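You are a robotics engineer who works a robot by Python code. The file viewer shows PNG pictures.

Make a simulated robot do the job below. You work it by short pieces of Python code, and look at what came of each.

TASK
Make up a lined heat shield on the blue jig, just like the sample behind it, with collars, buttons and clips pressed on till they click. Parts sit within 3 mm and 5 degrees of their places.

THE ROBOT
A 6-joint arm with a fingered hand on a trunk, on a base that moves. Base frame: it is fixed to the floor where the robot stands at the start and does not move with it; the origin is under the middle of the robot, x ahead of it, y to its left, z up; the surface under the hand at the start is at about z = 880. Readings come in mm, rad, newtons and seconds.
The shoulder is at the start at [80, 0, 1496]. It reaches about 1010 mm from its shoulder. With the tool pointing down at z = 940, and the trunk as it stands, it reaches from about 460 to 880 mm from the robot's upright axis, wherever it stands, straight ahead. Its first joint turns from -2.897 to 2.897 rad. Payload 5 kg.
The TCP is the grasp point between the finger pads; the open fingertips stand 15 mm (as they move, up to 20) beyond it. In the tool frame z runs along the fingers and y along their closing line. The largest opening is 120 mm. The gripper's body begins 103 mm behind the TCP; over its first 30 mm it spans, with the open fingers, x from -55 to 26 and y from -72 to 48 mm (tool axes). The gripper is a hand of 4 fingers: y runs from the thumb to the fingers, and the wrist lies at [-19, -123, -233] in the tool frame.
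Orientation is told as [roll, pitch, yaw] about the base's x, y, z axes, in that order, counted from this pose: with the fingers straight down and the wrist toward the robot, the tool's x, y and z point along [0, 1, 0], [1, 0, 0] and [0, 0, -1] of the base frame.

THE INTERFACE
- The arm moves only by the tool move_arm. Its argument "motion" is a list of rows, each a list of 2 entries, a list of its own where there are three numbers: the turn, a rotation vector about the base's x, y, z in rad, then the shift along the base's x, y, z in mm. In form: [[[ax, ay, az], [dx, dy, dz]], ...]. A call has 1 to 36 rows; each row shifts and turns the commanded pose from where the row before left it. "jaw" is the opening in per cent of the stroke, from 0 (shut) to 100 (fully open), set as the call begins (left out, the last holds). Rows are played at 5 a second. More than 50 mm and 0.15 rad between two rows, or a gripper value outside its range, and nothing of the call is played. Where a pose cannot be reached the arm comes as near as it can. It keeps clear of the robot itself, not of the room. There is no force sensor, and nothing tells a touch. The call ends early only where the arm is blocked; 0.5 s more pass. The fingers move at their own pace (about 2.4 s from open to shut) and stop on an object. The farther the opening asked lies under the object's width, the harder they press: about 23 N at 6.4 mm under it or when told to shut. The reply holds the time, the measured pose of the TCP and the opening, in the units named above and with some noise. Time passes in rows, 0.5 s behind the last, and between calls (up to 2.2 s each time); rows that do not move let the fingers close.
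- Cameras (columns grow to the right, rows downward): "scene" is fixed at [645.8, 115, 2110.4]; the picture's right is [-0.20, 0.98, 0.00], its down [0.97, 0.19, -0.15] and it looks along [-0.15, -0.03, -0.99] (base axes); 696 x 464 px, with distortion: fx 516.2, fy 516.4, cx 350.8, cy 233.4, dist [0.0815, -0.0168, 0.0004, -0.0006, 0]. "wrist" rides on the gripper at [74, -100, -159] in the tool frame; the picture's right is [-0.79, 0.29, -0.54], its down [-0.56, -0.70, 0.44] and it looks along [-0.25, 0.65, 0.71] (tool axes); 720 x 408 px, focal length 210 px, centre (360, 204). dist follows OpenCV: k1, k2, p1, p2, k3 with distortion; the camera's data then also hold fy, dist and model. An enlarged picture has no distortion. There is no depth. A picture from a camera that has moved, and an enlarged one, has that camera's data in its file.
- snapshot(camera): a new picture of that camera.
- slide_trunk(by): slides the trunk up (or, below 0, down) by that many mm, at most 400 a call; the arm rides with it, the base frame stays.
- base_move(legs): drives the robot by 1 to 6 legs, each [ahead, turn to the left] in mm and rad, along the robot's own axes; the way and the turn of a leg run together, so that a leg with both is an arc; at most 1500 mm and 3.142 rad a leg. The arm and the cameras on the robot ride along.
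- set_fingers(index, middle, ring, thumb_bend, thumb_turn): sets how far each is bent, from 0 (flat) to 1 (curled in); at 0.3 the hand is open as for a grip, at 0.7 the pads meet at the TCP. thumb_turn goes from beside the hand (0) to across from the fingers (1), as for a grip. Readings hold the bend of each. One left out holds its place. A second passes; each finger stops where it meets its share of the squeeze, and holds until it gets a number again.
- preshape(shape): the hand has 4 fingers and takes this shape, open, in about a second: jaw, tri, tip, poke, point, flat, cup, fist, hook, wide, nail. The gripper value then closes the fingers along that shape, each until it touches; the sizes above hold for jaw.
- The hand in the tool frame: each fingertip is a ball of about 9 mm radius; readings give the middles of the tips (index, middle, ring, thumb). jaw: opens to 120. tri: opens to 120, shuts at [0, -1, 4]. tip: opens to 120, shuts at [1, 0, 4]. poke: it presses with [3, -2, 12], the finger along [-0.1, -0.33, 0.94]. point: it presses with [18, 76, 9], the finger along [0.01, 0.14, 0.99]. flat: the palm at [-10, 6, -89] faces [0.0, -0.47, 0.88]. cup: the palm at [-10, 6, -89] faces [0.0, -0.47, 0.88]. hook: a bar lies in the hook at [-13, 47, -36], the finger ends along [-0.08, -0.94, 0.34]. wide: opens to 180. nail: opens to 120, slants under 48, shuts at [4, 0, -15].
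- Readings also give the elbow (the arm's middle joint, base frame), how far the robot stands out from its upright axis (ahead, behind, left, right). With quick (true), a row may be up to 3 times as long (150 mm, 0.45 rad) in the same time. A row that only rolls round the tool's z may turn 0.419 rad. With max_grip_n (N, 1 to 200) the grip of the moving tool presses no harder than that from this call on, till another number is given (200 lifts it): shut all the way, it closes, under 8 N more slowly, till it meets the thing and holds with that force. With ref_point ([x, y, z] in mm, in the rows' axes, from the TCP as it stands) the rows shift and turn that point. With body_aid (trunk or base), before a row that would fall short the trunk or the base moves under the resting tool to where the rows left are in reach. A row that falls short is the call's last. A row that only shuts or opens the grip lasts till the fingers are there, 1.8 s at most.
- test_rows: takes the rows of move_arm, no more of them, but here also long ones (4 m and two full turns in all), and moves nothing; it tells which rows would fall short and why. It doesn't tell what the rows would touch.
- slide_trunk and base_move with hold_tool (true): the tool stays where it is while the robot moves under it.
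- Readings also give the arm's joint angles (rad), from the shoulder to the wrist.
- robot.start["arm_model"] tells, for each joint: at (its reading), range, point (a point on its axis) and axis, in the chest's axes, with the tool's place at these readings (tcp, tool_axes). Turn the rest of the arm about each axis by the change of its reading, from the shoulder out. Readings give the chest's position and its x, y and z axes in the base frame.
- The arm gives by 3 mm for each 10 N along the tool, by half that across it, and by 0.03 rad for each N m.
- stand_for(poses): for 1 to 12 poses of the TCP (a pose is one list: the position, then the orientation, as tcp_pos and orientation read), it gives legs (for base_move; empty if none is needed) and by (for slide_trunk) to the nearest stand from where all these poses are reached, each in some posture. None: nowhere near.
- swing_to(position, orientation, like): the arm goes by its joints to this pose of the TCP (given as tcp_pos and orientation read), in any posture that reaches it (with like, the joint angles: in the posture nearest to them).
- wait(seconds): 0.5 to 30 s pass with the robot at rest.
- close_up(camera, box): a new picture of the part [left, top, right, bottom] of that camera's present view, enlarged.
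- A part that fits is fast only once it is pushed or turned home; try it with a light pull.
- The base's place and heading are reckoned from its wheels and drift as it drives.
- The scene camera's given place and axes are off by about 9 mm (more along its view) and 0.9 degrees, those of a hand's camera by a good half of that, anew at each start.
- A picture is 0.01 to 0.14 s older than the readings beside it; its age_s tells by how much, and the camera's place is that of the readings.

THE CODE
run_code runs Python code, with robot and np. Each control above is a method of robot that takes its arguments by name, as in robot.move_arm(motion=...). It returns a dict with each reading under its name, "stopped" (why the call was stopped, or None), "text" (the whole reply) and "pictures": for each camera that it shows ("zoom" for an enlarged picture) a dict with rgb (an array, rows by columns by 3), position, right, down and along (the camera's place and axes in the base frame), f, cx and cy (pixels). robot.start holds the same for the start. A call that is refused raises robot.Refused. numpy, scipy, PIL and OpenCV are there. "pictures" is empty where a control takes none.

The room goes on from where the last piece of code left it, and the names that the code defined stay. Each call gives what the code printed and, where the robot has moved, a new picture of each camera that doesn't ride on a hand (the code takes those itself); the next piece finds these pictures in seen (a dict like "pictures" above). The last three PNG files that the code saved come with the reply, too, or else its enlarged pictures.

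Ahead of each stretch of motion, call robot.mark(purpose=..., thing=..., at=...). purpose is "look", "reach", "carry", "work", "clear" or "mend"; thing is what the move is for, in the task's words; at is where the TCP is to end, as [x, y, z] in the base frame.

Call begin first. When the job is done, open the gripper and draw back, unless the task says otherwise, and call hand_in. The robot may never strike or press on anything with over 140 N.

Request:
begin()

```text
The code runs in /workdir/runs/start0.
clock: 0.0
tcp_pos: [497.0, 512.4, 1164.8]
orientation: [0.0, 0.001, 0.0]
width: 119.4
shape: jaw
bend: [0.3, 0.3, 0.3, 0.3, 0.97]
fingertips: [[7.4, 68.0, 4.0], [-13.7, 69.0, 5.0], [-35.9, 69.0, 0.1], [-0.7, -68.7, 1.4]]
joint angles: [-1.033, 0.695, 0.0, 1.578, -0.569, -1.855, 0.75]
elbow: [229.5, 249.4, 1206.9]
trunk travel left (down, up): [-775.0, 65.0]
robot x, y, heading: [-1.0, -0.4, -0.001]
stands out: [590.0, 296.0, 604.0, 338.0]
chest position: [-0.6, 0.8, 1495.7]
chest axes: [[1.0, 0.0, -0.0001], [0.0, 1.0, -0.0002], [0.0001, 0.0002, 1.0]]
at 0 s; pictures: scene
```

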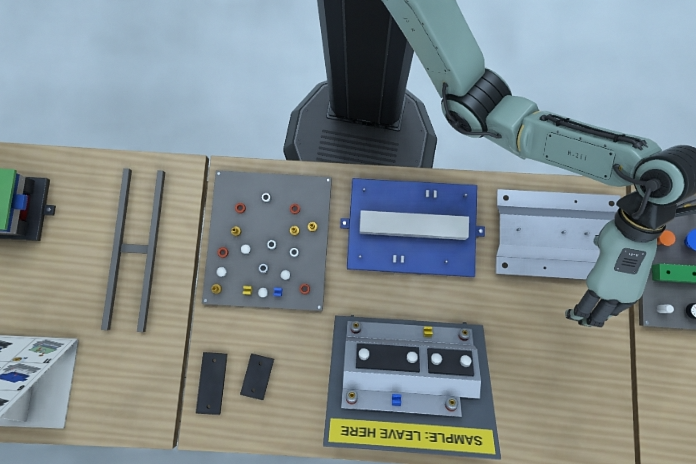

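```python
import numpy as np, cv2
from PIL import Image
print(robot.start.keys())
print(robot.start['text'])
print(robot.start['arm_model'])
for k,v in robot.start['pictures'].items():
    print(k,{a:b for a,b in v.items() if a!='rgb'})
def save(p,name):
    Image.fromarray(p['rgb']).save(name)
def zoom(cam,box,name=None):
    r=robot.close_up(camera=cam,box=box)
    p=r['pictures']['zoom']
    if name: save(p,name)
    return p
z1=zoom('scene',[320,305,510,464],'z1.png')
z2=zoom('scene',[190,160,345,320],'z2.png')
z3=zoom('scene',[330,165,640,300],'z3.png')
print({a:b for a,b in z1.items() if a!='rgb'},z1['rgb'].shape)
```

```text
dict_keys(['stopped', 'text', 'clock', 'tcp_pos', 'orientation', 'width', 'shape', 'bend', 'fingertips', 'joint angles', 'elbow', 'trunk travel left (down, up)', 'robot x, y, heading', 'stands out', 'chest position', 'chest axes', 'pictures', 'arm_model'])
clock: 0.0
tcp_pos: [497.0, 512.4, 1164.8]
orientation: [0.0, 0.001, 0.0]
width: 119.4
shape: jaw
bend: [0.3, 0.3, 0.3, 0.3, 0.97]
fingertips: [[7.4, 68.0, 4.0], [-13.7, 69.0, 5.0], [-35.9, 69.0, 0.1], [-0.7, -68.7, 1.4]]
joint angles: [-1.033, 0.695, 0.0, 1.578, -0.569, -1.855, 0.75]
elbow: [229.5, 249.4, 1206.9]
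trunk travel left (down, up): [-775.0, 65.0]
robot x, y, heading: [-1.0, -0.4, -0.001]
stands out: [590.0, 296.0, 604.0, 338.0]
chest position: [-0.6, 0.8, 1495.7]
chest axes: [[1.0, 0.0, -0.0001], [0.0, 1.0, -0.0002], [0.0001, 0.0002, 1.0]]
{'at': [-1.03236, 0.69516, 0.0, 1.57865, -0.5681, -1.85563, 0.75119], 'range': [[-2.86234, 2.86234], [-1.15192, 2.16421], [0.0, 0.0], [0.03491, 2.56563], [-2.86234, 2.86234], [-2.00713, 2.00713], [-3.00197, 3.00197]], 'point': [[79.9, -0.3, 105.1], [79.9, -0.3, 0.1], [120.0, 66.9, -93.7], [228.9, 249.2, -287.7], [284.2, 341.9, -246.9], [374.6, 493.3, -97.4], [416.7, 493.3, -153.3]], 'axis': [[0.0001, 0.0002, -1.0], [0.8586, -0.5127, 0.0], [0.0, 0.0, 0.0], [0.8586, -0.5127, 0.0], [0.3911, 0.6548, 0.6467], [0.5452, -0.7309, 0.4104], [0.6017, 0.0003, -0.7987]], 'slides': [False, False, False, False, False, False, False], 'tcp': [497.5, 512.8, -330.4], 'tool_axes': [[-0.0001, 1.0, 0.0004], [1.0, 0.0001, -0.0002], [-0.0002, 0.0004, -1.0]]}
scene {'position': array([ 645.8,  115. , 2110.4]), 'right': array([-0.1971,  0.9804,  0.    ]), 'down': array([ 0.9687,  0.1947, -0.1542]), 'along': array([-0.1511, -0.0304, -0.988 ]), 'f': 516.2, 'cx': 350.8, 'cy': 233.4, 'fy': 516.4, 'dist': array([ 0.0815, -0.0168,  0.0004, -0.0006,  0.    ]), 'model': 'radial', 'age_s': 0.067}
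wrist {'position': array([ 396.8,  587.7, 1324.4]), 'right': array([ 0.2884, -0.7893,  0.5421]), 'down': array([-0.7002, -0.56  , -0.4428]), 'along': array([ 0.6531, -0.252 , -0.7142]), 'f': 210.2, 'cx': 360.0, 'cy': 204.0, 'age_s': 0.053}
{'position': array([ 645.8,  115. , 2110.4]), 'right': array([-0.1971,  0.9804,  0.    ]), 'down': array([ 0.9687,  0.1947, -0.1542]), 'along': array([-0.1511, -0.0304, -0.988 ]), 'f': 1521.9, 'cx': 160.4, 'cy': -209.1, 'age_s': 0.067} (460, 696, 3)
at 0 s; pictures: z1.png, z2.png, z3.png
```

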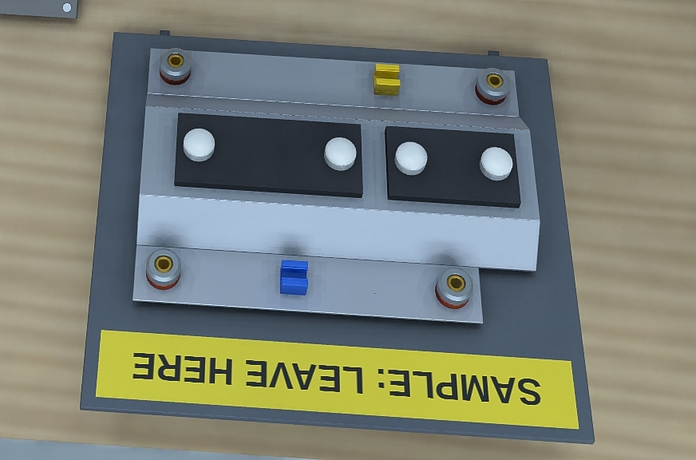

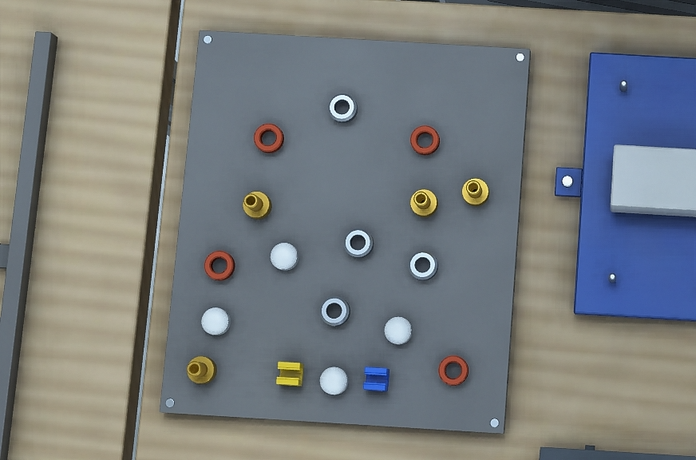

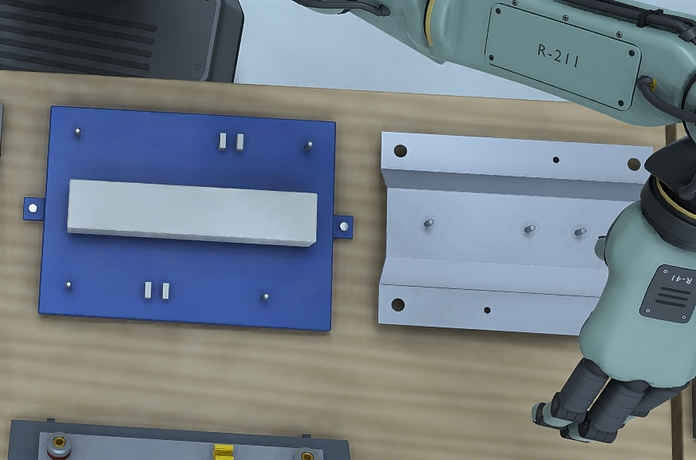

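```python
z1=zoom('scene',[0,325,116,435],'z1.png')
z2=zoom('scene',[335,355,420,420],'z2.png')
z3=zoom('scene',[405,310,490,420],'z3.png')
```

```text
at 0 s; pictures: z1.png, z2.png, z3.png
```

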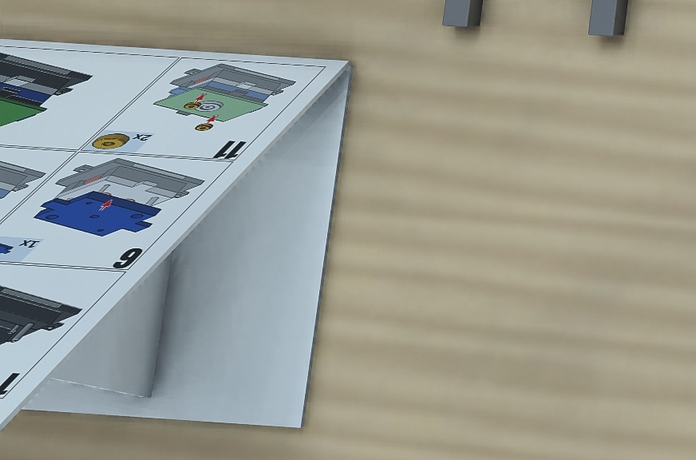

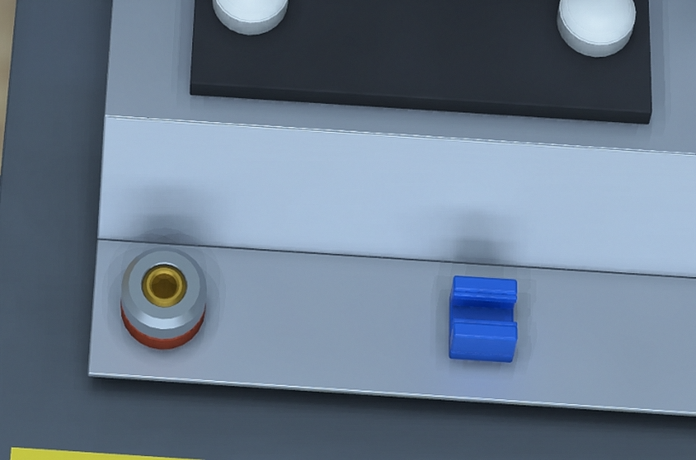

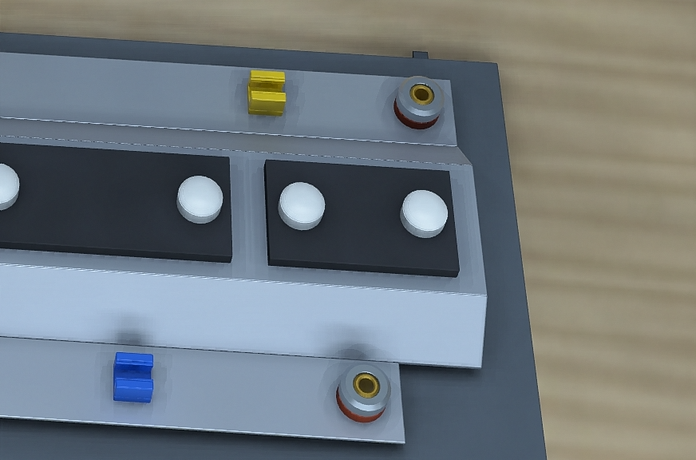

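```python
w=robot.snapshot(camera='wrist')['pictures']['wrist'];save(w,'z1.png')
z2=zoom('scene',[200,235,316,312],'z2.png')
z3=zoom('scene',[210,180,326,257],'z3.png')
```

```text
at 0 s; pictures: z1.png, z2.png, z3.png
```

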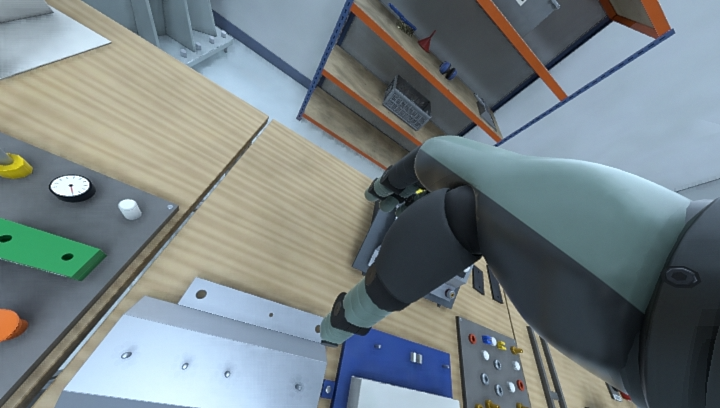

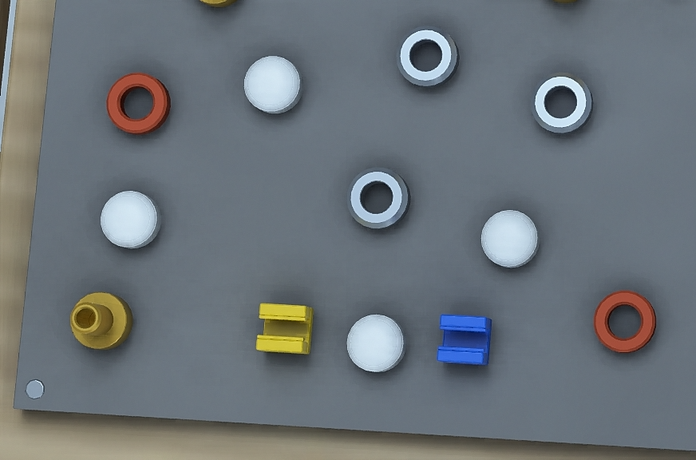

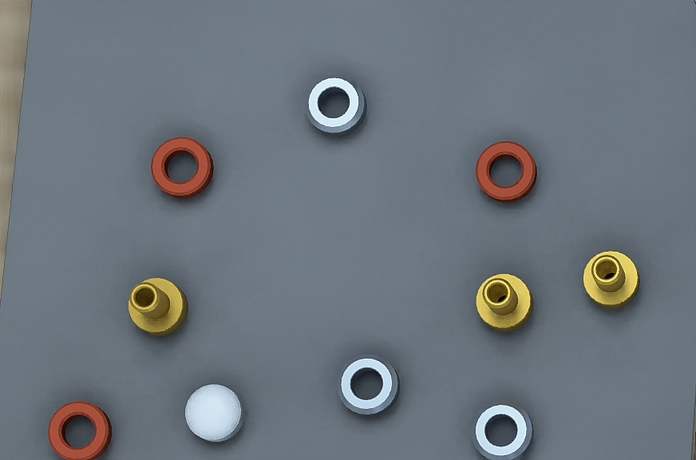

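```python
z1=zoom('scene',[335,170,420,280],'z1.png')
z2=zoom('scene',[405,175,490,285],'z2.png')
z3=zoom('scene',[180,342,296,419],'z3.png')
```

```text
at 0 s; pictures: z1.png, z2.png, z3.png
```

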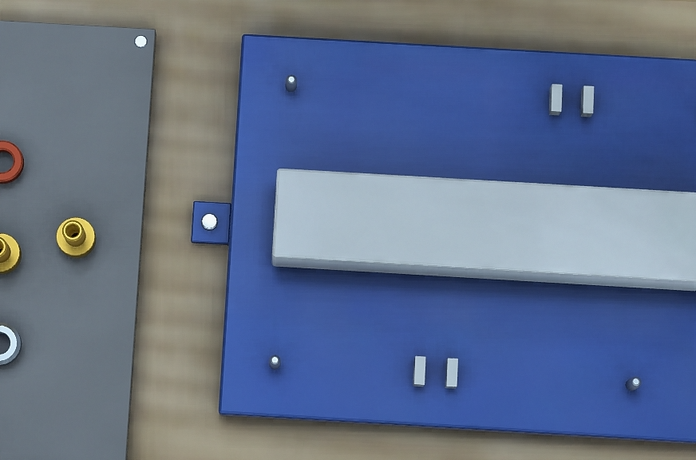

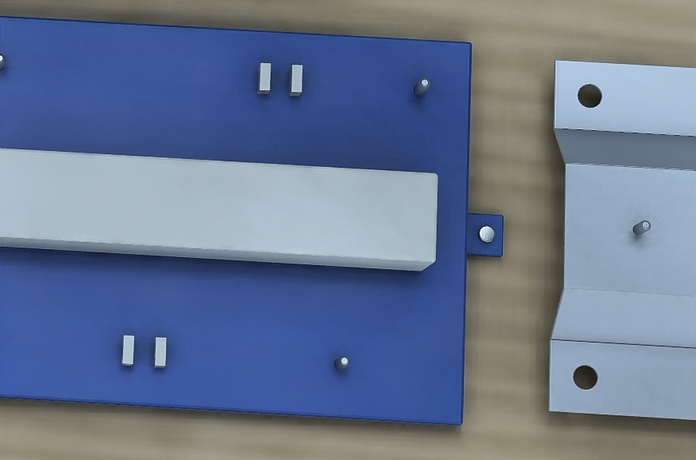

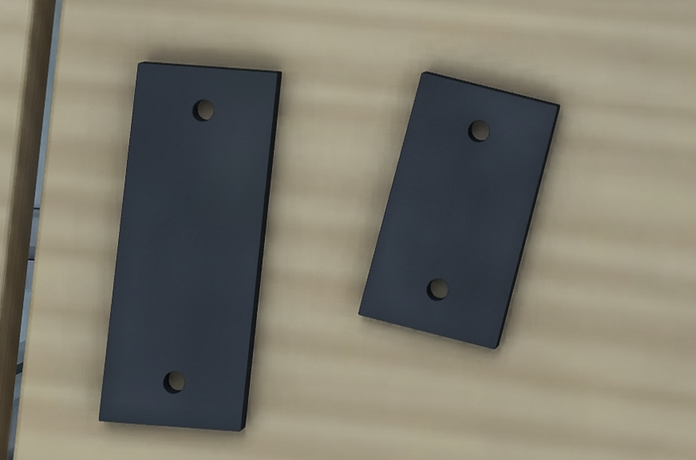

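```python
z1=zoom('scene',[485,180,640,285],'z1.png')
z2=zoom('wrist',[40,260,340,408],'z2.png')
z3=zoom('wrist',[320,310,470,408],'z3.png')
```

```text
at 0 s; pictures: z1.png, z2.png, z3.png
```

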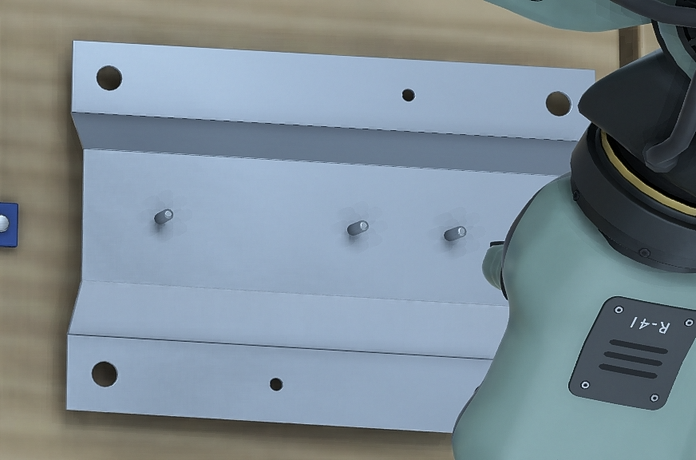

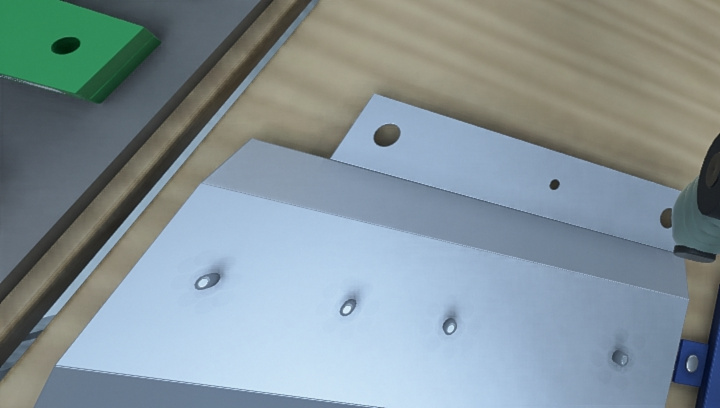

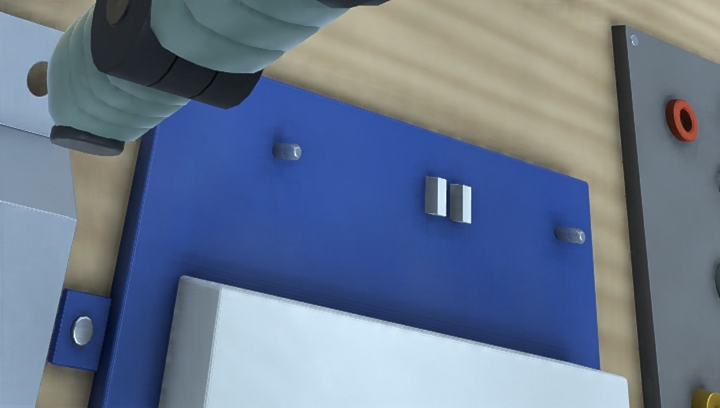

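```python
from scipy.spatial.transform import Rotation as Rot
from scipy.optimize import least_squares
np.set_printoptions(precision=2,suppress=True,linewidth=160)
def camR(p): return np.array([p['right'],p['down'],p['along']])
def ray(p,uv):
    uv=np.array(uv,float)
    if 'dist' in p and p.get('dist') is not None:
        K=np.array([[p['f'],0,p['cx']],[0,p.get('fy',p['f']),p['cy']],[0,0,1]])
        n=cv2.undistortPoints(uv.reshape(1,1,2),K,np.array(p['dist'])).ravel()
    else:
        n=np.array([(uv[0]-p['cx'])/p['f'],(uv[1]-p['cy'])/p.get('fy',p['f'])])
    d=camR(p).T@np.array([n[0],n[1],1.])
    return np.array(p['position'],float),d/np.linalg.norm(d)
def onz(p,uv,z):
    o,d=ray(p,uv); return o+d*(z-o[2])/d[2]
def proj(p,X):
    c=camR(p)@(np.array(X,float)-p['position'])
    x,y=c[0]/c[2],c[1]/c[2]
    if 'dist' in p and p.get('dist') is not None:
        k1,k2,p1,p2,k3=p['dist'];r2=x*x+y*y;s=1+k1*r2+k2*r2*r2+k3*r2**3
        x,y=x*s+2*p1*x*y+p2*(r2+2*x*x),y*s+p1*(r2+2*y*y)+2*p2*x*y
    return np.array([p['f']*x+p['cx'],p.get('fy',p['f'])*y+p['cy']])
def tri(obs):
    A=np.zeros((3,3));b=np.zeros(3)
    for p,uv in obs:
        o,d=ray(p,uv);M=np.eye(3)-np.outer(d,d);A+=M;b+=M@o
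    X=np.linalg.solve(A,b)
    return X,[float(np.linalg.norm(np.cross(X-ray(p,uv)[0],ray(p,uv)[1]))) for p,uv in obs]
sh_s,sh_w,jig_w=z1,z2,z3
for n,uv,z in [('c1',(73,41),882),('c2',(67,409),882),('c3',(594,70),882),('h1',(109,77),882),('h2',(104,374),882),('h3',(558,103),882),('k1',(408,95),882),('k2',(276,384),882),('b1',(72,112),882),('b2',(68,334),882),('t1',(84,149),910),('t2',(81,280),910)]:
    print(n,onz(sh_s,uv,z))
print('k2',tri([(sh_s,(276,384)),(sh_w,(554,184))]))
print('stud1',tri([(sh_s,(169,214)),(sh_w,(623,359))]))
print('stud2',tri([(sh_s,(364,226)),(sh_w,(449,327))]))
print('stud3',tri([(sh_s,(462,231)),(sh_w,(347,309))]))
print('t2',tri([(sh_s,(81,280)),(sh_w,(688,298))]))
for n,uv,z in [('h4',(387,135),882),('c4',(376,94),882),('b',(331,158),882),('b',(252,139),882),('t',(202,184),910),('t',(57,366),910),('s4',(204,283),925)]:
    print(n,onz(sh_w,uv,z))
```

```text
c1 [281.84 404.85 882.  ]
c2 [484.04 433.14 882.  ]
c3 [241.34 689.69 882.  ]
h1 [298.09 427.5  882.  ]
h2 [461.36 449.84 882.  ]
h3 [263.8  672.46 882.  ]
k1 [275.63 590.77 882.  ]
k2 [448.39 541.87 882.  ]
b1 [321.63 410.51 882.  ]
b2 [443.68 427.37 882.  ]
t1 [347.81 413.22 910.  ]
t2 [418.35 422.56 910.  ]
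k2 (array([453.74, 520.21, 938.19]), [4.251247272041046, 4.2512472720409304])
stud1 (array([386.73, 444.52, 973.3 ]), [1.489664926537215, 1.4896649265372608])
stud2 (array([375.33, 538.46, 982.81]), [1.8305289713432569, 1.8305289713433777])
stud3 (array([370.4 , 582.52, 993.13]), [2.1516644136507375, 2.151664413650658])
t2 (array([425.  , 410.19, 955.76]), [2.1124398873201398, 2.1124398873202423])
h4 [442.19 622.59 882.  ]
c4 [460.41 644.75 882.  ]
b [419.29 640.27 882.  ]
b [412.56 681.59 882.  ]
t [386.42 677.91 910.  ]
t [313.87 668.2  910.  ]
s4 [354.14 642.64 925.  ]
at 0 s; pictures: none, as the robot has not moved
```

```python
S0=robot.start['pictures']['scene']
for n,uv,z in [('pinA',(363,189),895),('pinB',(466,196),895),('pinC',(360,257),895),('pinD',(447,262),895),
  ('sl1',(235,231),895),('sl2',(294,230),895),('sl3',(312,227),895),('sl4',(216,289),895),
  ('r1',(240,208),895),('r2',(295,209),895),('r3',(222,252),895),('r4',(305,288),895),('c1',(266,197),895),
  ('padL',(212,383),885),('padS',(257,377),885),('shield',(557,233),910),('sample',(410,360),920)]:
    print(n,onz(S0,uv,z))
import inspect
print([m for m in dir(robot) if not m.startswith('_')])
for P in [(330,110,905),(300,350,905),(480,110,905),(370,-180,905),(520,-220,905),(740,-170,890),(370,550,910)]:
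    d=np.array(P)-robot.start['tcp_pos']
    r=robot.test_rows(motion=[[[0,0,0],d.tolist()]])
    print(P,r['text'])
```

```text
pinA [347.79  85.11 895.  ]
pinB [316.33 330.85 895.  ]
pinC [511.01 110.07 895.  ]
pinD [482.06 313.27 895.  ]
sl1 [ 508.44 -193.1   895.  ]
sl2 [478.56 -56.7  895.  ]
sl3 [463.02 -16.22 895.  ]
sl4 [ 650.15 -204.25  895.  ]
r1 [ 451.87 -194.28  895.  ]
r2 [428.25 -65.23 895.  ]
r3 [ 563.21 -211.27  895.  ]
r4 [607.79  -2.   895.  ]
c1 [ 413.3 -139.6  895. ]
padL [ 857.5  -163.97  885.  ]
padS [825.71 -67.22 885.  ]
shield [366.64 548.29 910.  ]
sample [718.33 264.58 920.  ]
['Refused', 'start']
(330, 110, 905) would fall short: row 1 (row 1: the arm would meet the robot's body; short by 99.0 mm and 0.0 rad; no clear posture reaches the last pose from here; it does with the base 100.0 mm ahead and 0.0 to the left; it does with the tool turned by [0.0, 0.524, 0.0] rad about the base axes; with body_aid the robot looks for a place from which the rows are in reach)
fingertips at the last pose, as now bent (base frame): [[399.0, 119.0, 901.0], [400.0, 97.0, 900.0], [400.0, 75.0, 905.0], [262.0, 111.0, 903.0]]
(300, 350, 905) every row is in reach
fingertips at the last pose, as now bent (base frame): [[369.0, 359.0, 901.0], [370.0, 337.0, 900.0], [370.0, 315.0, 905.0], [232.0, 351.0, 903.0]]
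(480, 110, 905) every row is in reach
fingertips at the last pose, as now bent (base frame): [[549.0, 119.0, 901.0], [550.0, 97.0, 900.0], [550.0, 75.0, 905.0], [412.0, 111.0, 903.0]]
(370, -180, 905) would fall short: row 1 (row 1: the arm would meet the robot's body; short by 301.0 mm and 0.0 rad; another posture of the arm reaches the last pose; with body_aid the robot looks for a place from which the rows are in reach)
fingertips at the last pose, as now bent (base frame): [[439.0, -171.0, 901.0], [440.0, -193.0, 900.0], [440.0, -215.0, 905.0], [302.0, -179.0, 903.0]]
(520, -220, 905) every row is in reach
fingertips at the last pose, as now bent (base frame): [[589.0, -211.0, 901.0], [590.0, -233.0, 900.0], [590.0, -255.0, 905.0], [452.0, -219.0, 903.0]]
(740, -170, 890) every row is in reach
fingertips at the last pose, as now bent (base frame): [[809.0, -161.0, 886.0], [810.0, -183.0, 885.0], [810.0, -205.0, 890.0], [672.0, -169.0, 888.0]]
(370, 550, 910) every row is in reach
fingertips at the last pose, as now bent (base frame): [[439.0, 559.0, 906.0], [440.0, 537.0, 905.0], [440.0, 515.0, 910.0], [302.0, 551.0, 908.0]]
at 0 s; pictures: scene
```

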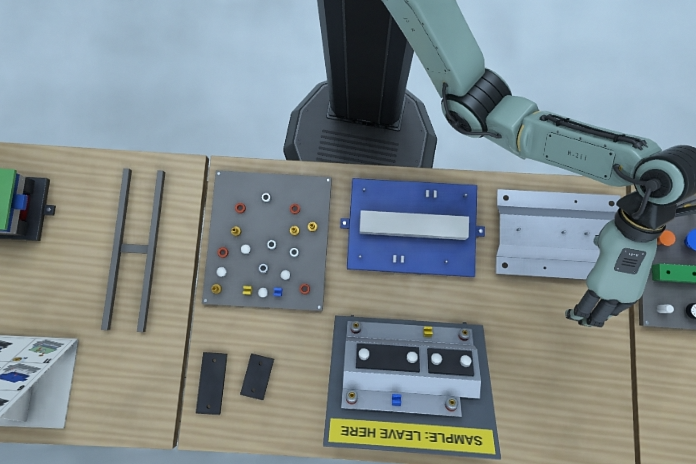

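```python
AM=robot.start['arm_model']
R0=np.array([[0,1,0],[1,0,0],[0,0,-1.]]).T
def Rof(rpy): return Rot.from_euler('xyz',rpy).as_matrix()@R0
def fk(q,chest=np.array([0,0,1495.7])):
    R=np.eye(3);t=np.zeros(3);pts=[]
    for i in range(7):
        a=np.array(AM['axis'][i]);p=np.array(AM['point'][i])
        pts.append(R@p+t+chest)
        if np.linalg.norm(a)<.5: continue
        Ri=Rot.from_rotvec(a/np.linalg.norm(a)*(q[i]-AM['at'][i])).as_matrix()
        t=t+R@(p-Ri@p);R=R@Ri
    return R@np.array(AM['tcp'])+t+chest,R@np.array(AM['tool_axes']).T,pts
rng=np.array(AM['range']);idx=[0,1,3,4,5,6]
def ik(P,R,q0,chest=np.array([0,0,1495.7])):
    def f(x):
        q=np.zeros(7);q[idx]=x;p,Rr,_=fk(q,chest)
        return np.r_[p-P,300*Rot.from_matrix(Rr@R.T).as_rotvec()]
    s=least_squares(f,np.clip(np.array(q0)[idx],rng[idx,0]+1e-4,rng[idx,1]-1e-4),bounds=(rng[idx,0],rng[idx,1]))
    q=np.zeros(7);q[idx]=s.x
    return q,np.linalg.norm(s.fun)
q0=np.array(robot.start['joint angles'])
PL={'pinA':(348,85,915),'pinB':(316,331,915),'pinC':(511,110,915),'pinD':(482,313,915),'sl3':(463,-16,900),'c1':(413,-140,890),'r1':(452,-194,890),'sl4':(650,-204,900),'padL':(857,-164,880),'shield':(367,548,900),'mid':(415,210,940)}
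for n,P in PL.items():
    for yaw in [-83,-45,7,50,97]:
        q,e=ik(np.array(P),Rof([0,0,np.radians(yaw)]),q0)
        print(n,yaw,q,round(e,1),fk(q)[2][3])
```

```text
pinA -83 [-0.67 -0.22  0.    2.03 -0.61 -2.01  1.89] 34.3 [  38.77  -33.19 1090.21]
pinA -45 [-0.76 -0.36  0.    2.18 -0.66 -1.75  1.4 ] 0.0 [   1.21  -74.74 1101.41]
pinA 7 [-0.33 -0.56  0.    2.3  -0.14 -1.1   0.23] 0.0 [ -94.8   -60.21 1130.87]
pinA 50 [ 0.11 -0.43  0.    2.23  0.53 -1.42 -0.96] 0.0 [ -54.21   13.91 1109.67]
pinA 97 [ 0.11 -0.17  0.    2.03  0.68 -1.94 -1.58] 0.0 [  47.64    3.47 1088.09]
pinB -83 [-1.13  0.24  0.    1.39 -0.42 -2.01  2.43] 84.8 [ 137.81  122.09 1109.86]
pinB -45 [-1.24  0.1   0.    1.71 -0.65 -2.01  1.79] 13.4 [ 106.31   76.42 1094.93]
pinB 7 [-1.2  -0.14  0.    2.   -0.56 -1.53  1.  ] 0.0 [  73.51  -16.68 1087.18]
pinB 50 [-0.92 -0.23  0.    2.08 -0.03 -1.21  0.05] 0.0 [  46.88  -43.43 1090.42]
pinB 97 [-0.66 -0.08  0.    1.94  0.54 -1.5  -0.97] 0.0 [  85.21    3.89 1086.86]
pinC -83 [-0.52  0.2   0.    1.61 -0.66 -2.    1.75] 0.0 [ 183.16   59.56 1104.6 ]
pinC -45 [-0.51  0.01  0.    1.85 -0.62 -1.64  1.18] 0.0 [ 115.76   19.66 1088.87]
pinC 7 [-0.24 -0.13  0.    2.   -0.07 -1.22  0.12] 0.0 [  64.3    -4.03 1087.12]
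pinC 50 [-0.01 -0.02  0.    1.88  0.48 -1.42 -0.83] 0.0 [ 110.1     0.07 1087.92]
pinC 97 [ 0.02  0.22  0.    1.59  0.67 -1.84 -1.54] 0.0 [ 205.76   -2.79 1106.66]
pinD -83 [-0.86  0.51  0.    1.11 -0.53 -2.01  2.17] 18.3 [ 230.21  175.22 1158.34]
pinD -45 [-0.91  0.28  0.    1.5  -0.66 -1.81  1.54] 0.0 [ 171.95  117.71 1115.17]
pinD 7 [-0.78  0.05  0.    1.8  -0.39 -1.33  0.65] 0.0 [ 122.37   41.67 1091.18]
pinD 50 [-0.55  0.05  0.    1.8   0.2  -1.24 -0.33] 0.0 [ 130.05   30.4  1091.05]
pinD 97 [-0.42  0.25  0.    1.55  0.61 -1.58 -1.2 ] 0.0 [ 205.45   55.44 1110.56]
sl3 -83 [-0.29 -0.03  0.    1.85 -0.67 -1.87  1.55] 0.0 [ 103.81    6.88 1087.56]
sl3 -45 [-0.2  -0.22  0.    2.03 -0.53 -1.44  0.96] 0.0 [  29.77  -10.42 1090.01]
sl3 7 [ 0.19 -0.27  0.    2.07  0.2  -1.19 -0.33] 0.0 [   9.56   13.16 1093.12]
sl3 50 [ 0.37 -0.09  0.    1.91  0.61 -1.58 -1.16] 0.0 [  82.43   -1.17 1086.81]
sl3 97 [ 0.31  0.15  0.    1.64  0.64 -2.   -1.8 ] 0.0 [ 173.52  -30.6  1098.82]
c1 -83 [ 0.07 -0.19  0.    1.98 -0.63 -1.63  1.29] 0.0 [  39.15    2.53 1088.84]
c1 -45 [ 0.28 -0.34  0.    2.09 -0.32 -1.19  0.54] 0.0 [ -15.71   27.2  1099.08]
c1 7 [ 0.68 -0.26  0.    2.03  0.46 -1.32 -0.82] 0.0 [  29.34   41.07 1092.05]
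c1 50 [ 0.74 -0.03  0.    1.82  0.66 -1.77 -1.47] 0.0 [  98.02  -16.79 1087.54]
c1 97 [ 0.6   0.14  0.    1.55  0.54 -2.01 -2.1 ] 38.2 [ 159.17  -53.84 1098.15]
r1 -83 [ 0.22 -0.08  0.    1.87 -0.6  -1.55  1.17] 0.0 [  85.49   -1.43 1086.84]
r1 -45 [ 0.42 -0.2   0.    1.98 -0.24 -1.18  0.39] 0.0 [  40.26   17.42 1089.11]
r1 7 [ 0.73 -0.09  0.    1.88  0.48 -1.36 -0.86] 0.0 [  79.94   -0.21 1086.8 ]
r1 50 [ 0.77  0.12  0.    1.64  0.66 -1.77 -1.51] 0.0 [ 143.74  -62.48 1096.64]
r1 97 [ 0.65  0.34  0.    1.28  0.51 -2.01 -2.19] 28.5 [ 217.24 -103.99 1124.78]
sl4 -83 [ 0.16  0.42  0.    1.25 -0.62 -1.48  1.29] 0.0 [ 277.87  -31.31 1139.26]
sl4 -45 [ 0.27  0.27  0.    1.47 -0.33 -1.18  0.55] 0.0 [ 220.29  -39.27 1113.64]
sl4 7 [ 0.49  0.33  0.    1.39  0.38 -1.19 -0.66] 0.0 [ 228.02  -78.5  1122.68]
sl4 50 [ 0.55  0.58  0.    0.98  0.64 -1.47 -1.46] 0.0 [ 296.52 -133.16 1175.34]
sl4 97 [ 0.49  0.99  0.    0.21  0.51 -1.56 -2.28] 18.5 [ 398.41 -170.43 1303.79]
padL -83 [ 0.07  0.98  0.    0.21 -0.7  -1.02  1.68] 70.3 [ 438.55  -26.99 1301.05]
padL -45 [ 0.14  0.95  0.    0.21 -0.6  -0.67  1.03] 27.9 [ 431.1   -49.02 1291.95]
padL 7 [ 0.29  0.96  0.    0.21  0.43 -0.56 -0.7 ] 30.9 [ 420.3  -100.64 1292.52]
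padL 50 [ 0.35  0.99  0.    0.21  0.71 -0.91 -1.56] 82.3 [ 419.64 -122.96 1303.97]
padL 97 [ 0.33  1.03  0.    0.21  0.57 -1.26 -2.17] 145.0 [ 430.3  -118.71 1321.25]
shield -83 [-1.21  1.    0.    0.21 -0.29 -1.71  2.68] 37.6 [ 209.15  340.12 1309.55]
shield -45 [-1.28  0.84  0.    0.49 -0.56 -1.66  2.11] 0.0 [ 174.16  313.82 1251.42]
shield 7 [-1.26  0.41  0.    1.26 -0.59 -1.39  1.16] 0.0 [ 141.44  188.52 1138.25]
shield 50 [-1.1   0.29  0.    1.44 -0.15 -1.1   0.26] 0.0 [ 148.89  136.3  1116.51]
shield 97 [-0.93  0.4   0.    1.28  0.46 -1.22 -0.83] 0.0 [ 196.08  154.63 1135.55]
mid -83 [-0.8   0.09  0.    1.72 -0.6  -2.01  1.99] 64.9 [ 132.56   53.91 1093.84]
mid -45 [-0.88 -0.01  0.    1.94 -0.69 -1.91  1.42] 0.0 [ 103.11   27.77 1088.43]
mid 7 [-0.68 -0.23  0.    2.15 -0.33 -1.37  0.53] 0.0 [  38.27  -34.27 1090.35]
mid 50 [-0.36 -0.2   0.    2.13  0.3  -1.36 -0.48] 0.0 [  41.12  -15.06 1088.91]
mid 97 [-0.24  0.02  0.    1.91  0.66 -1.79 -1.26] 0.0 [ 127.03   11.32 1089.69]
at 0 s; pictures: none, as the robot has not moved
```

```python
cur=robot.start
def rows_to(P,R,P0=None,Rc=None):
    P0=np.array(cur['tcp_pos']) if P0 is None else P0
    Rc=Rof(cur['orientation']) if Rc is None else Rc
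    return [Rot.from_matrix(R@Rc.T).as_rotvec().tolist(),(np.array(P)-P0).tolist()]
def ok(P,yaw):
    R=Rof([0,0,np.radians(yaw)]);P=np.array(P,float)
    via=np.array([600,P[1],P[2]+80])
    r=robot.test_rows(motion=[rows_to(via,R),[[0,0,0],(P-via).tolist()]])
    return 'every row' in r['text'],r['text']
for back,dz in [(0,0),(60,0),(100,0),(140,0)]:
    print('back',back,dz)
    for n in ['pinA','pinB','sl3','c1','r1','mid']:
        P=np.array(PL[n])+[back,0,dz]
        print(' ',n,[y for y in [-83,-45,-20,7,30,50,75,97] if ok(P,y)[0]])
```

```text
back 0 0
  pinA [75, 97]
  pinB [-20, 7, 30, 50, 75, 97]
  sl3 [-83, -45, -20, 7, 30, 50, 75, 97]
  c1 [-83, 7, 30, 50, 75]
  r1 [-83, -45, -20, 7, 30, 50, 75]
  mid [-45, -20, 7, 30, 50, 75, 97]
back 60 0
  pinA [-45, 50, 75, 97]
  pinB [-45, -20, 7, 30, 50, 75, 97]
  sl3 [-83, -45, -20, 7, 30, 50, 75, 97]
  c1 [-83, -45, -20, 7, 30, 50, 75]
  r1 [-83, -45, -20, 7, 30, 50, 75]
  mid [-45, -20, 7, 30, 50, 75, 97]
back 100 0
  pinA [-45, -20, 30, 50, 75, 97]
  pinB [-45, -20, 7, 30, 50, 75, 97]
  sl3 [-83, -45, -20, 7, 30, 50, 75, 97]
  c1 [-83, -45, -20, 7, 30, 50, 75]
  r1 [-83, -45, -20, 7, 30, 50, 75]
  mid [-45, -20, 7, 30, 50, 75, 97]
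back 140 0
  pinA [-45, -20, 7, 30, 50, 75, 97]
  pinB [-45, -20, 7, 30, 50, 75, 97]
  sl3 [-83, -45, -20, 7, 30, 50, 75, 97]
  c1 [-83, -45, -20, 7, 30, 50, 75]
  r1 [-83, -45, -20, 7, 30, 50, 75]
  mid [-45, -20, 7, 30, 50, 75, 97]
at 0 s; pictures: scene
```

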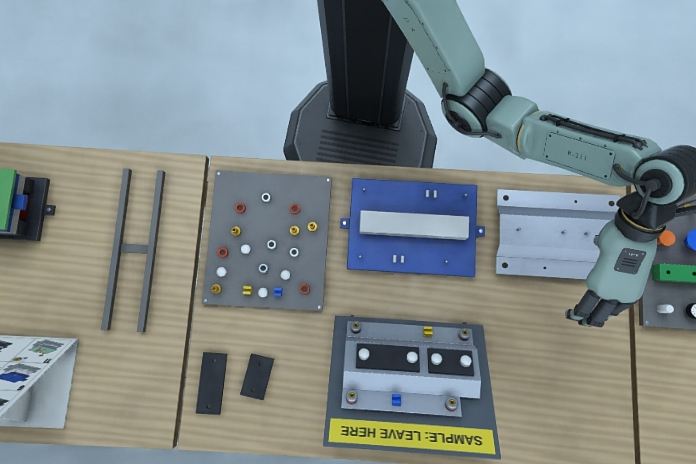

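```python
import time, pickle
t=time.time()
for i in range(4):
    r=robot.close_up(camera='wrist',box=[300,300,420,368])
    p=r['pictures']['zoom'];print(p['position'],p['along']*1000,p['right']*1000,p['f'],p['cx'],p['cy'],r.get('tcp_pos'),r.get('orientation'),r.get('clock'))
print(time.time()-t,r.keys())
print(r['text'])
r=robot.snapshot(camera='wrist');print(r['text'])
import os;print(os.cpu_count())
```

```text
[ 396.8  587.7 1324.4] [ 653.1 -252.  -714.2] [ 288.4 -789.3  542.1] 1261.5 360.0 -576.0 None None None
[ 396.8  587.7 1324.4] [ 653.1 -252.  -714.2] [ 288.4 -789.3  542.1] 1261.5 360.0 -576.0 None None None
[ 396.8  587.7 1324.4] [ 653.1 -252.  -714.2] [ 288.4 -789.3  542.1] 1261.5 360.0 -576.0 None None None
[ 396.8  587.7 1324.4] [ 653.1 -252.  -714.2] [ 288.4 -789.3  542.1] 1261.5 360.0 -576.0 None None None
2.8016159534454346 dict_keys(['stopped', 'text', '6.00 times; it has an f, cx and cy of its own', 'pictures'])
6.00 times; it has an f, cx and cy of its own
taken
2
at 0 s; pictures: 219_zoom.png, 220_zoom.png, 221_zoom.png
```

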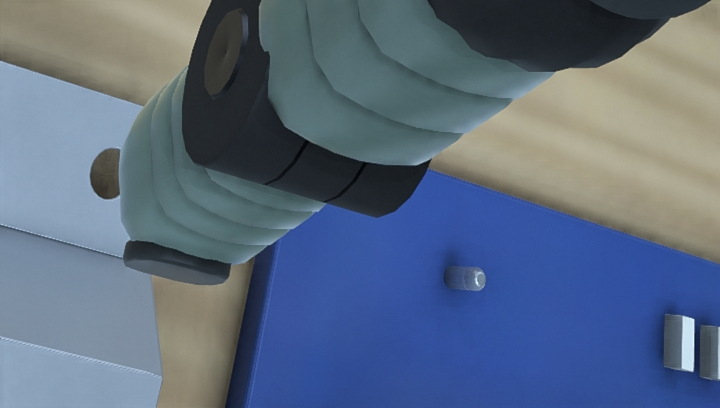

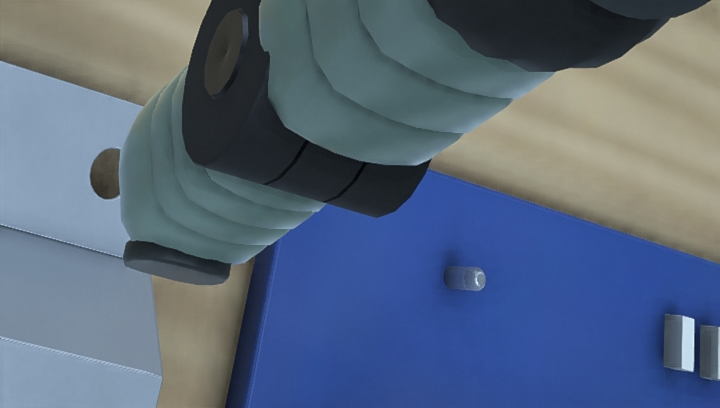

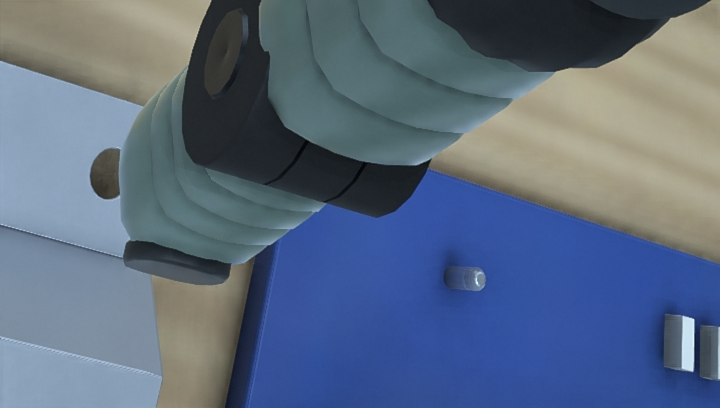

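```python
def mosaic(cam,box,k):
    W,H=(720,408) if cam=='wrist' else (696,464)
    tw,th=W/k,H/k
    m=0 if cam=='wrist' else 4
    l,t,r,b=box
    nx=max(1,int(np.ceil((r-l-m)/(tw-m)-1e-6)));ny=max(1,int(np.ceil((b-t-m)/(th-m)-1e-6)))
    tiles=[]
    for j in range(ny):
        for i in range(nx):
            x0=max(0,min(l+i*(tw-m),W-tw));y0=max(0,min(t+j*(th-m),H-th))
            tiles.append(robot.close_up(camera=cam,box=[float(x0),float(y0),float(x0+tw),float(y0+th)])['pictures']['zoom'])
    F=tiles[0]['f']
    ex=[(-p['cx']/p['f']*F,-p['cy']/p['f']*F,(p['rgb'].shape[1]-p['cx'])/p['f']*F,(p['rgb'].shape[0]-p['cy'])/p['f']*F) for p in tiles]
    ex=np.array(ex);x0,y0=ex[:,0].min(),ex[:,1].min()
    Wv,Hv=int(round(ex[:,2].max()-x0)),int(round(ex[:,3].max()-y0))
    img=np.zeros((Hv,Wv,3),np.uint8)
    for p,e in zip(tiles,ex):
        s=F/p['f']
        M=np.array([[s,0,e[0]-x0+.5*s-.5],[0,s,e[1]-y0+.5*s-.5]])
        wi=cv2.warpAffine(p['rgb'],M,(Wv,Hv),flags=cv2.INTER_LINEAR,borderMode=cv2.BORDER_REPLICATE)
        mk=cv2.warpAffine(np.ones(p['rgb'].shape[:2],np.uint8),M,(Wv,Hv),flags=cv2.INTER_NEAREST)>0
        img[mk]=wi[mk]
    out={a:np.array(tiles[0][a],float) for a in ['position','right','down','along']}
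    out.update(rgb=img,f=F,cx=-x0,cy=-y0,cam=cam)
    out['state']={a:cur[a] for a in cur if a not in('pictures','arm_model','text')}
    return out
PIC={}
PIC['s0']=mosaic('scene',[180,150,630,430],6)
PIC['w0']=mosaic('wrist',[0,204,720,408],4)
for k in PIC: print(k,PIC[k]['rgb'].shape,PIC[k]['f'],PIC[k]['cx'],PIC[k]['cy'])
def show(p,name,box=None,maxw=1400):
    im=p['rgb'] if isinstance(p,dict) else p
    if box is not None: im=im[box[1]:box[3],box[0]:box[2]]
    s=min(1,maxw/im.shape[1])
    if s<1: im=cv2.resize(im,None,fx=s,fy=s,interpolation=cv2.INTER_AREA)
    Image.fromarray(im).save(name);return s
print(show(PIC['s0'],'z1.png'),show(PIC['w0'],'z2.png'))
```

```text
s0 (1757, 2673, 3) 3080.1 1016.1557119178394 496.41573986804895
w0 (816, 2880, 3) 841.0 1440.0 0.0
0.5237560793116348 0.4861111111111111
at 0 s; pictures: z1.png, z2.png
```

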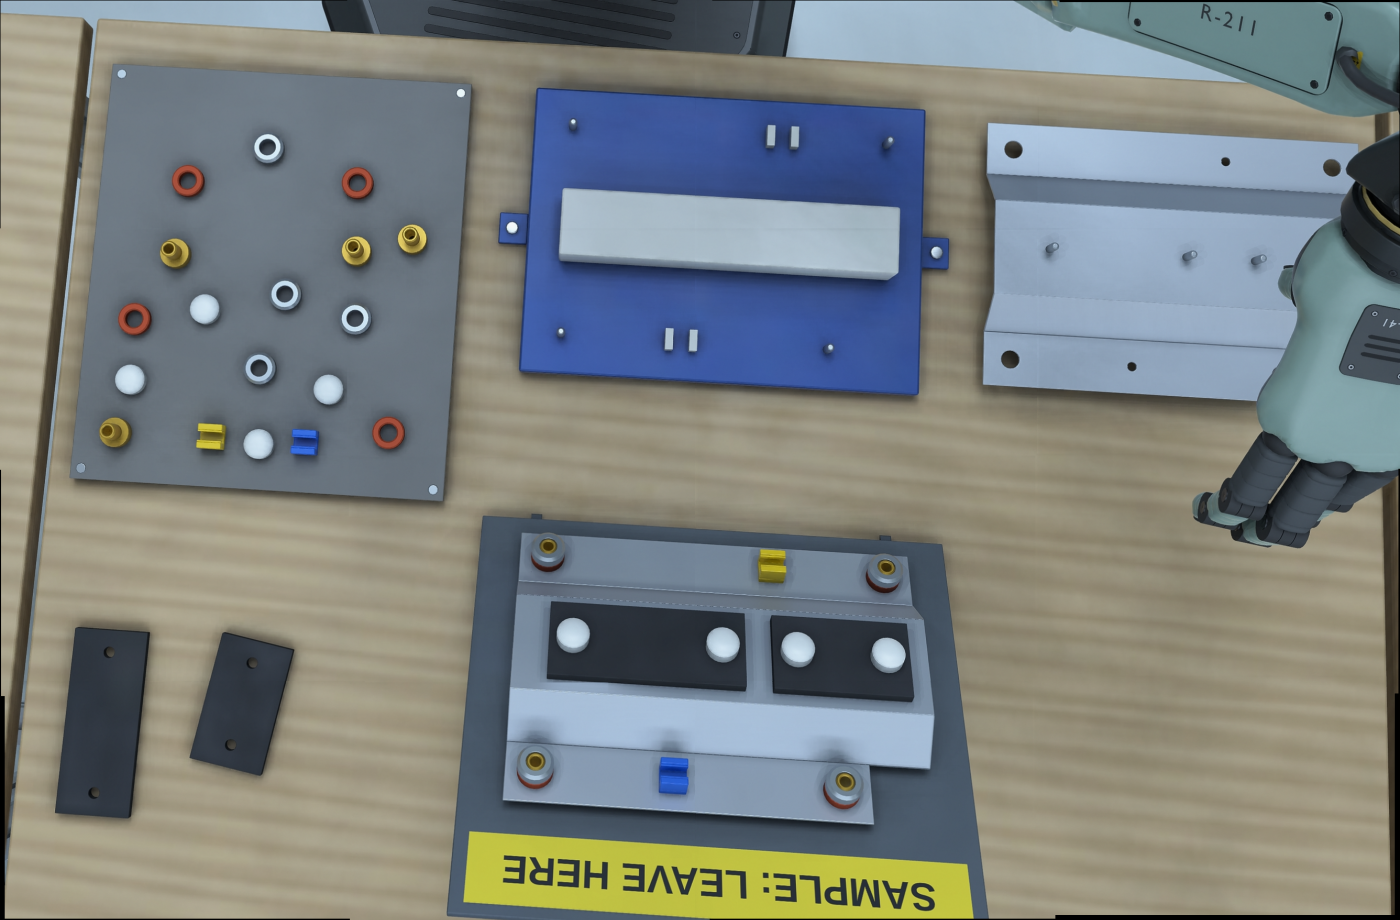

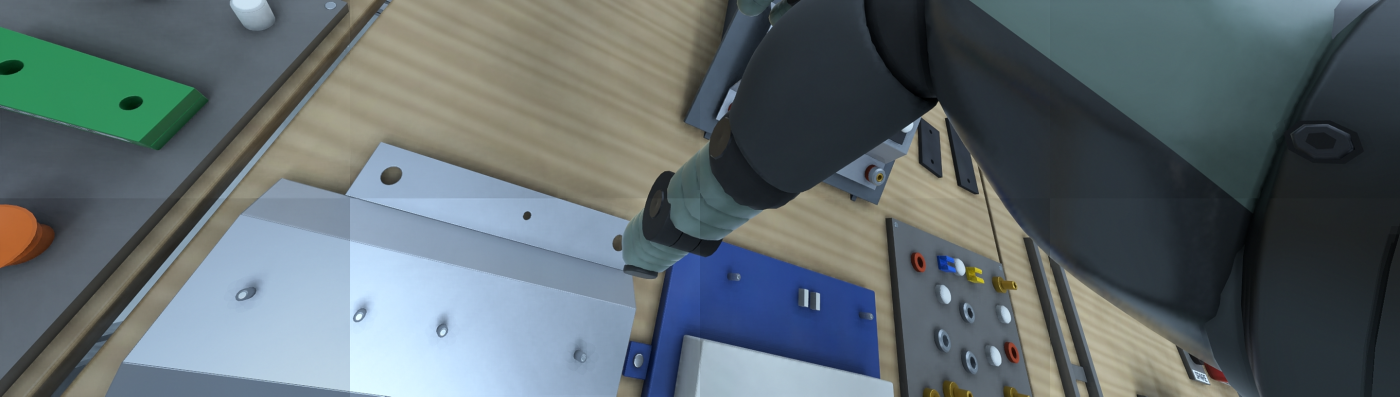

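```python
CMD={'p':np.array([497.5,512.8,1165.3]),'R':Rof([0,0,0])}
LOG=[]
def Ryaw(y): return Rof([0,0,np.radians(y)])
def upd(r):
    global cur
    cur=r;LOG.append(({a:r[a] for a in r if a not in('pictures','text')},CMD['p'].copy(),CMD['R'].copy()))
    e=np.array(r['tcp_pos'])-CMD['p'];er=Rot.from_matrix(Rof(r['orientation'])@CMD['R'].T).as_rotvec()
    print('t',r['clock'],'tcp',r['tcp_pos'],'ori',r['orientation'],'err',e,(er*1000).round(0),'w',r['width'],'stop',r['stopped'])
    return r
def plan(pts,R=None,step=40,rstep=0.12,rad=40,ease=True,rspan=(0,1)):
    P=[CMD['p'].copy()]+[np.array(p,float) for p in pts]
    path=[P[0]]
    for i in range(1,len(P)-1):
        a,b,c=P[i-1],P[i],P[i+1]
        l1,l2=np.linalg.norm(b-a),np.linalg.norm(c-b)
        r1=min(rad,l1*(.6 if i==1 else .5));r2=min(rad,l2*(.6 if i==len(P)-2 else .5))
        s=b+(a-b)/max(l1,1e-9)*r1;e=b+(c-b)/max(l2,1e-9)*r2
        for t in np.linspace(0,1,15): path.append((1-t)**2*s+2*t*(1-t)*b+t*t*e)
    path.append(P[-1]);path=np.array(path)
    L=np.r_[0,np.cumsum(np.linalg.norm(np.diff(path,axis=0),axis=1))]
    rv=np.zeros(3) if R is None else Rot.from_matrix(R@CMD['R'].T).as_rotvec()
    for n in range(1,80):
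        t=np.linspace(0,1,n+1)
        if ease and n>2:
            a=min(.5,2.5/n);v=np.clip(np.minimum((t[1:]+t[:-1])/2,1-(t[1:]+t[:-1])/2)/a,0,1);u=np.r_[0,np.cumsum(v)/v.sum()]
        else: u=t
        ur=np.clip((u-rspan[0])/(rspan[1]-rspan[0]),0,1)
        if np.diff(u).max()*L[-1]<=step+1e-6 and np.diff(ur).max()*np.linalg.norm(rv)<=rstep: break
    X=np.array([np.interp(u*L[-1],L,path[:,k]) for k in range(3)]).T if L[-1]>0 else np.repeat(path[:1],n+1,0)
    return [[(rv*d).tolist(),x.tolist()] for d,x in zip(np.diff(ur),np.diff(X,axis=0))]
def play(rows,**kw):
    r=robot.move_arm(motion=rows,**kw)
    for a,d in rows:
        CMD['p']=CMD['p']+d;CMD['R']=Rot.from_rotvec(a).as_matrix()@CMD['R']
    if r['stopped']: print(r['text'])
    return upd(r)
def go(pts,R=None,jaw=None,grip=None,hold=0,test=True,**kw):
    rows=plan(pts,R,**kw)+[[[0,0,0],[0,0,0]]]*hold
    if test:
        t=robot.test_rows(motion=rows)['text']
        if 'every row' not in t: raise RuntimeError(t)
    k={}
    if jaw is not None:k['jaw']=jaw
    if grip is not None:k['max_grip_n']=grip
    return play(rows,**k)
robot.mark(purpose='reach',thing='brass sleeve',at=[463,-16,915])
r=upd(robot.preshape(shape='tip'));print(r['text'])
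r=go([(470,350,1060)],Ryaw(25),jaw=35);print(r['text'])
PIC['w1']=mosaic('wrist',[0,0,720,408],4)
show(PIC['w1'],'z1.png')
```

```text
t 0.9 tcp [496.8, 512.4, 1164.9] ori [0.0, 0.001, 0.0] err [-0.7 -0.4 -0.4] [0. 1. 0.] w 116.0 stop None
clock: 0.9
tcp_pos: [496.8, 512.4, 1164.9]
orientation: [0.0, 0.001, 0.0]
width: 116.0
shape: tip
bend: [0.32, 0.9, 0.94, 0.3, 0.97]
fingertips: [[0.6, 63.8, 4.3], [-11.2, -4.3, -50.7], [-33.3, -9.1, -63.0], [0.4, -69.7, 2.1]]
joint angles: [-1.033, 0.695, 0.0, 1.578, -0.569, -1.855, 0.752]
elbow: [229.5, 249.4, 1206.9]
trunk travel left (down, up): [-775.0, 65.0]
robot x, y, heading: [-1.0, -0.4, -0.001]
stands out: [574.0, 296.0, 604.0, 338.0]
chest position: [-0.7, 0.8, 1495.7]
chest axes: [[1.0, 0.0, 0.0], [0.0, 1.0, -0.0002], [0.0, 0.0002, 1.0]]
t 3.0 tcp [469.4, 350.6, 1059.5] ori [0.004, 0.002, 0.434] err [-0.6  0.6 -0.5] [ 3.  3. -2.] w 40.5 stop None
clock: 3.0
tcp_pos: [469.4, 350.6, 1059.5]
orientation: [0.004, 0.002, 0.434]
width: 40.5
shape: tip
bend: [0.58, 0.93, 0.95, 0.56, 1.0]
fingertips: [[0.0, 26.9, 4.1], [-12.7, -4.2, -55.9], [-33.1, -8.2, -66.3], [-0.2, -28.9, 3.4]]
joint angles: [-0.771, 0.194, 0.0, 2.077, -0.197, -1.653, 0.26]
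elbow: [162.9, 80.1, 1103.1]
joints allow a turn about the tool's z of: [0.873, -1.571]
trunk travel left (down, up): [-775.0, 65.0]
robot x, y, heading: [-1.0, -0.4, -0.001]
stands out: [532.0, 296.0, 396.0, 338.0]
chest position: [-0.7, 0.7, 1495.7]
chest axes: [[1.0, 0.0, 0.0], [0.0, 1.0, -0.0002], [0.0, 0.0002, 1.0]]
at 3 s; pictures: scene, z1.png
```

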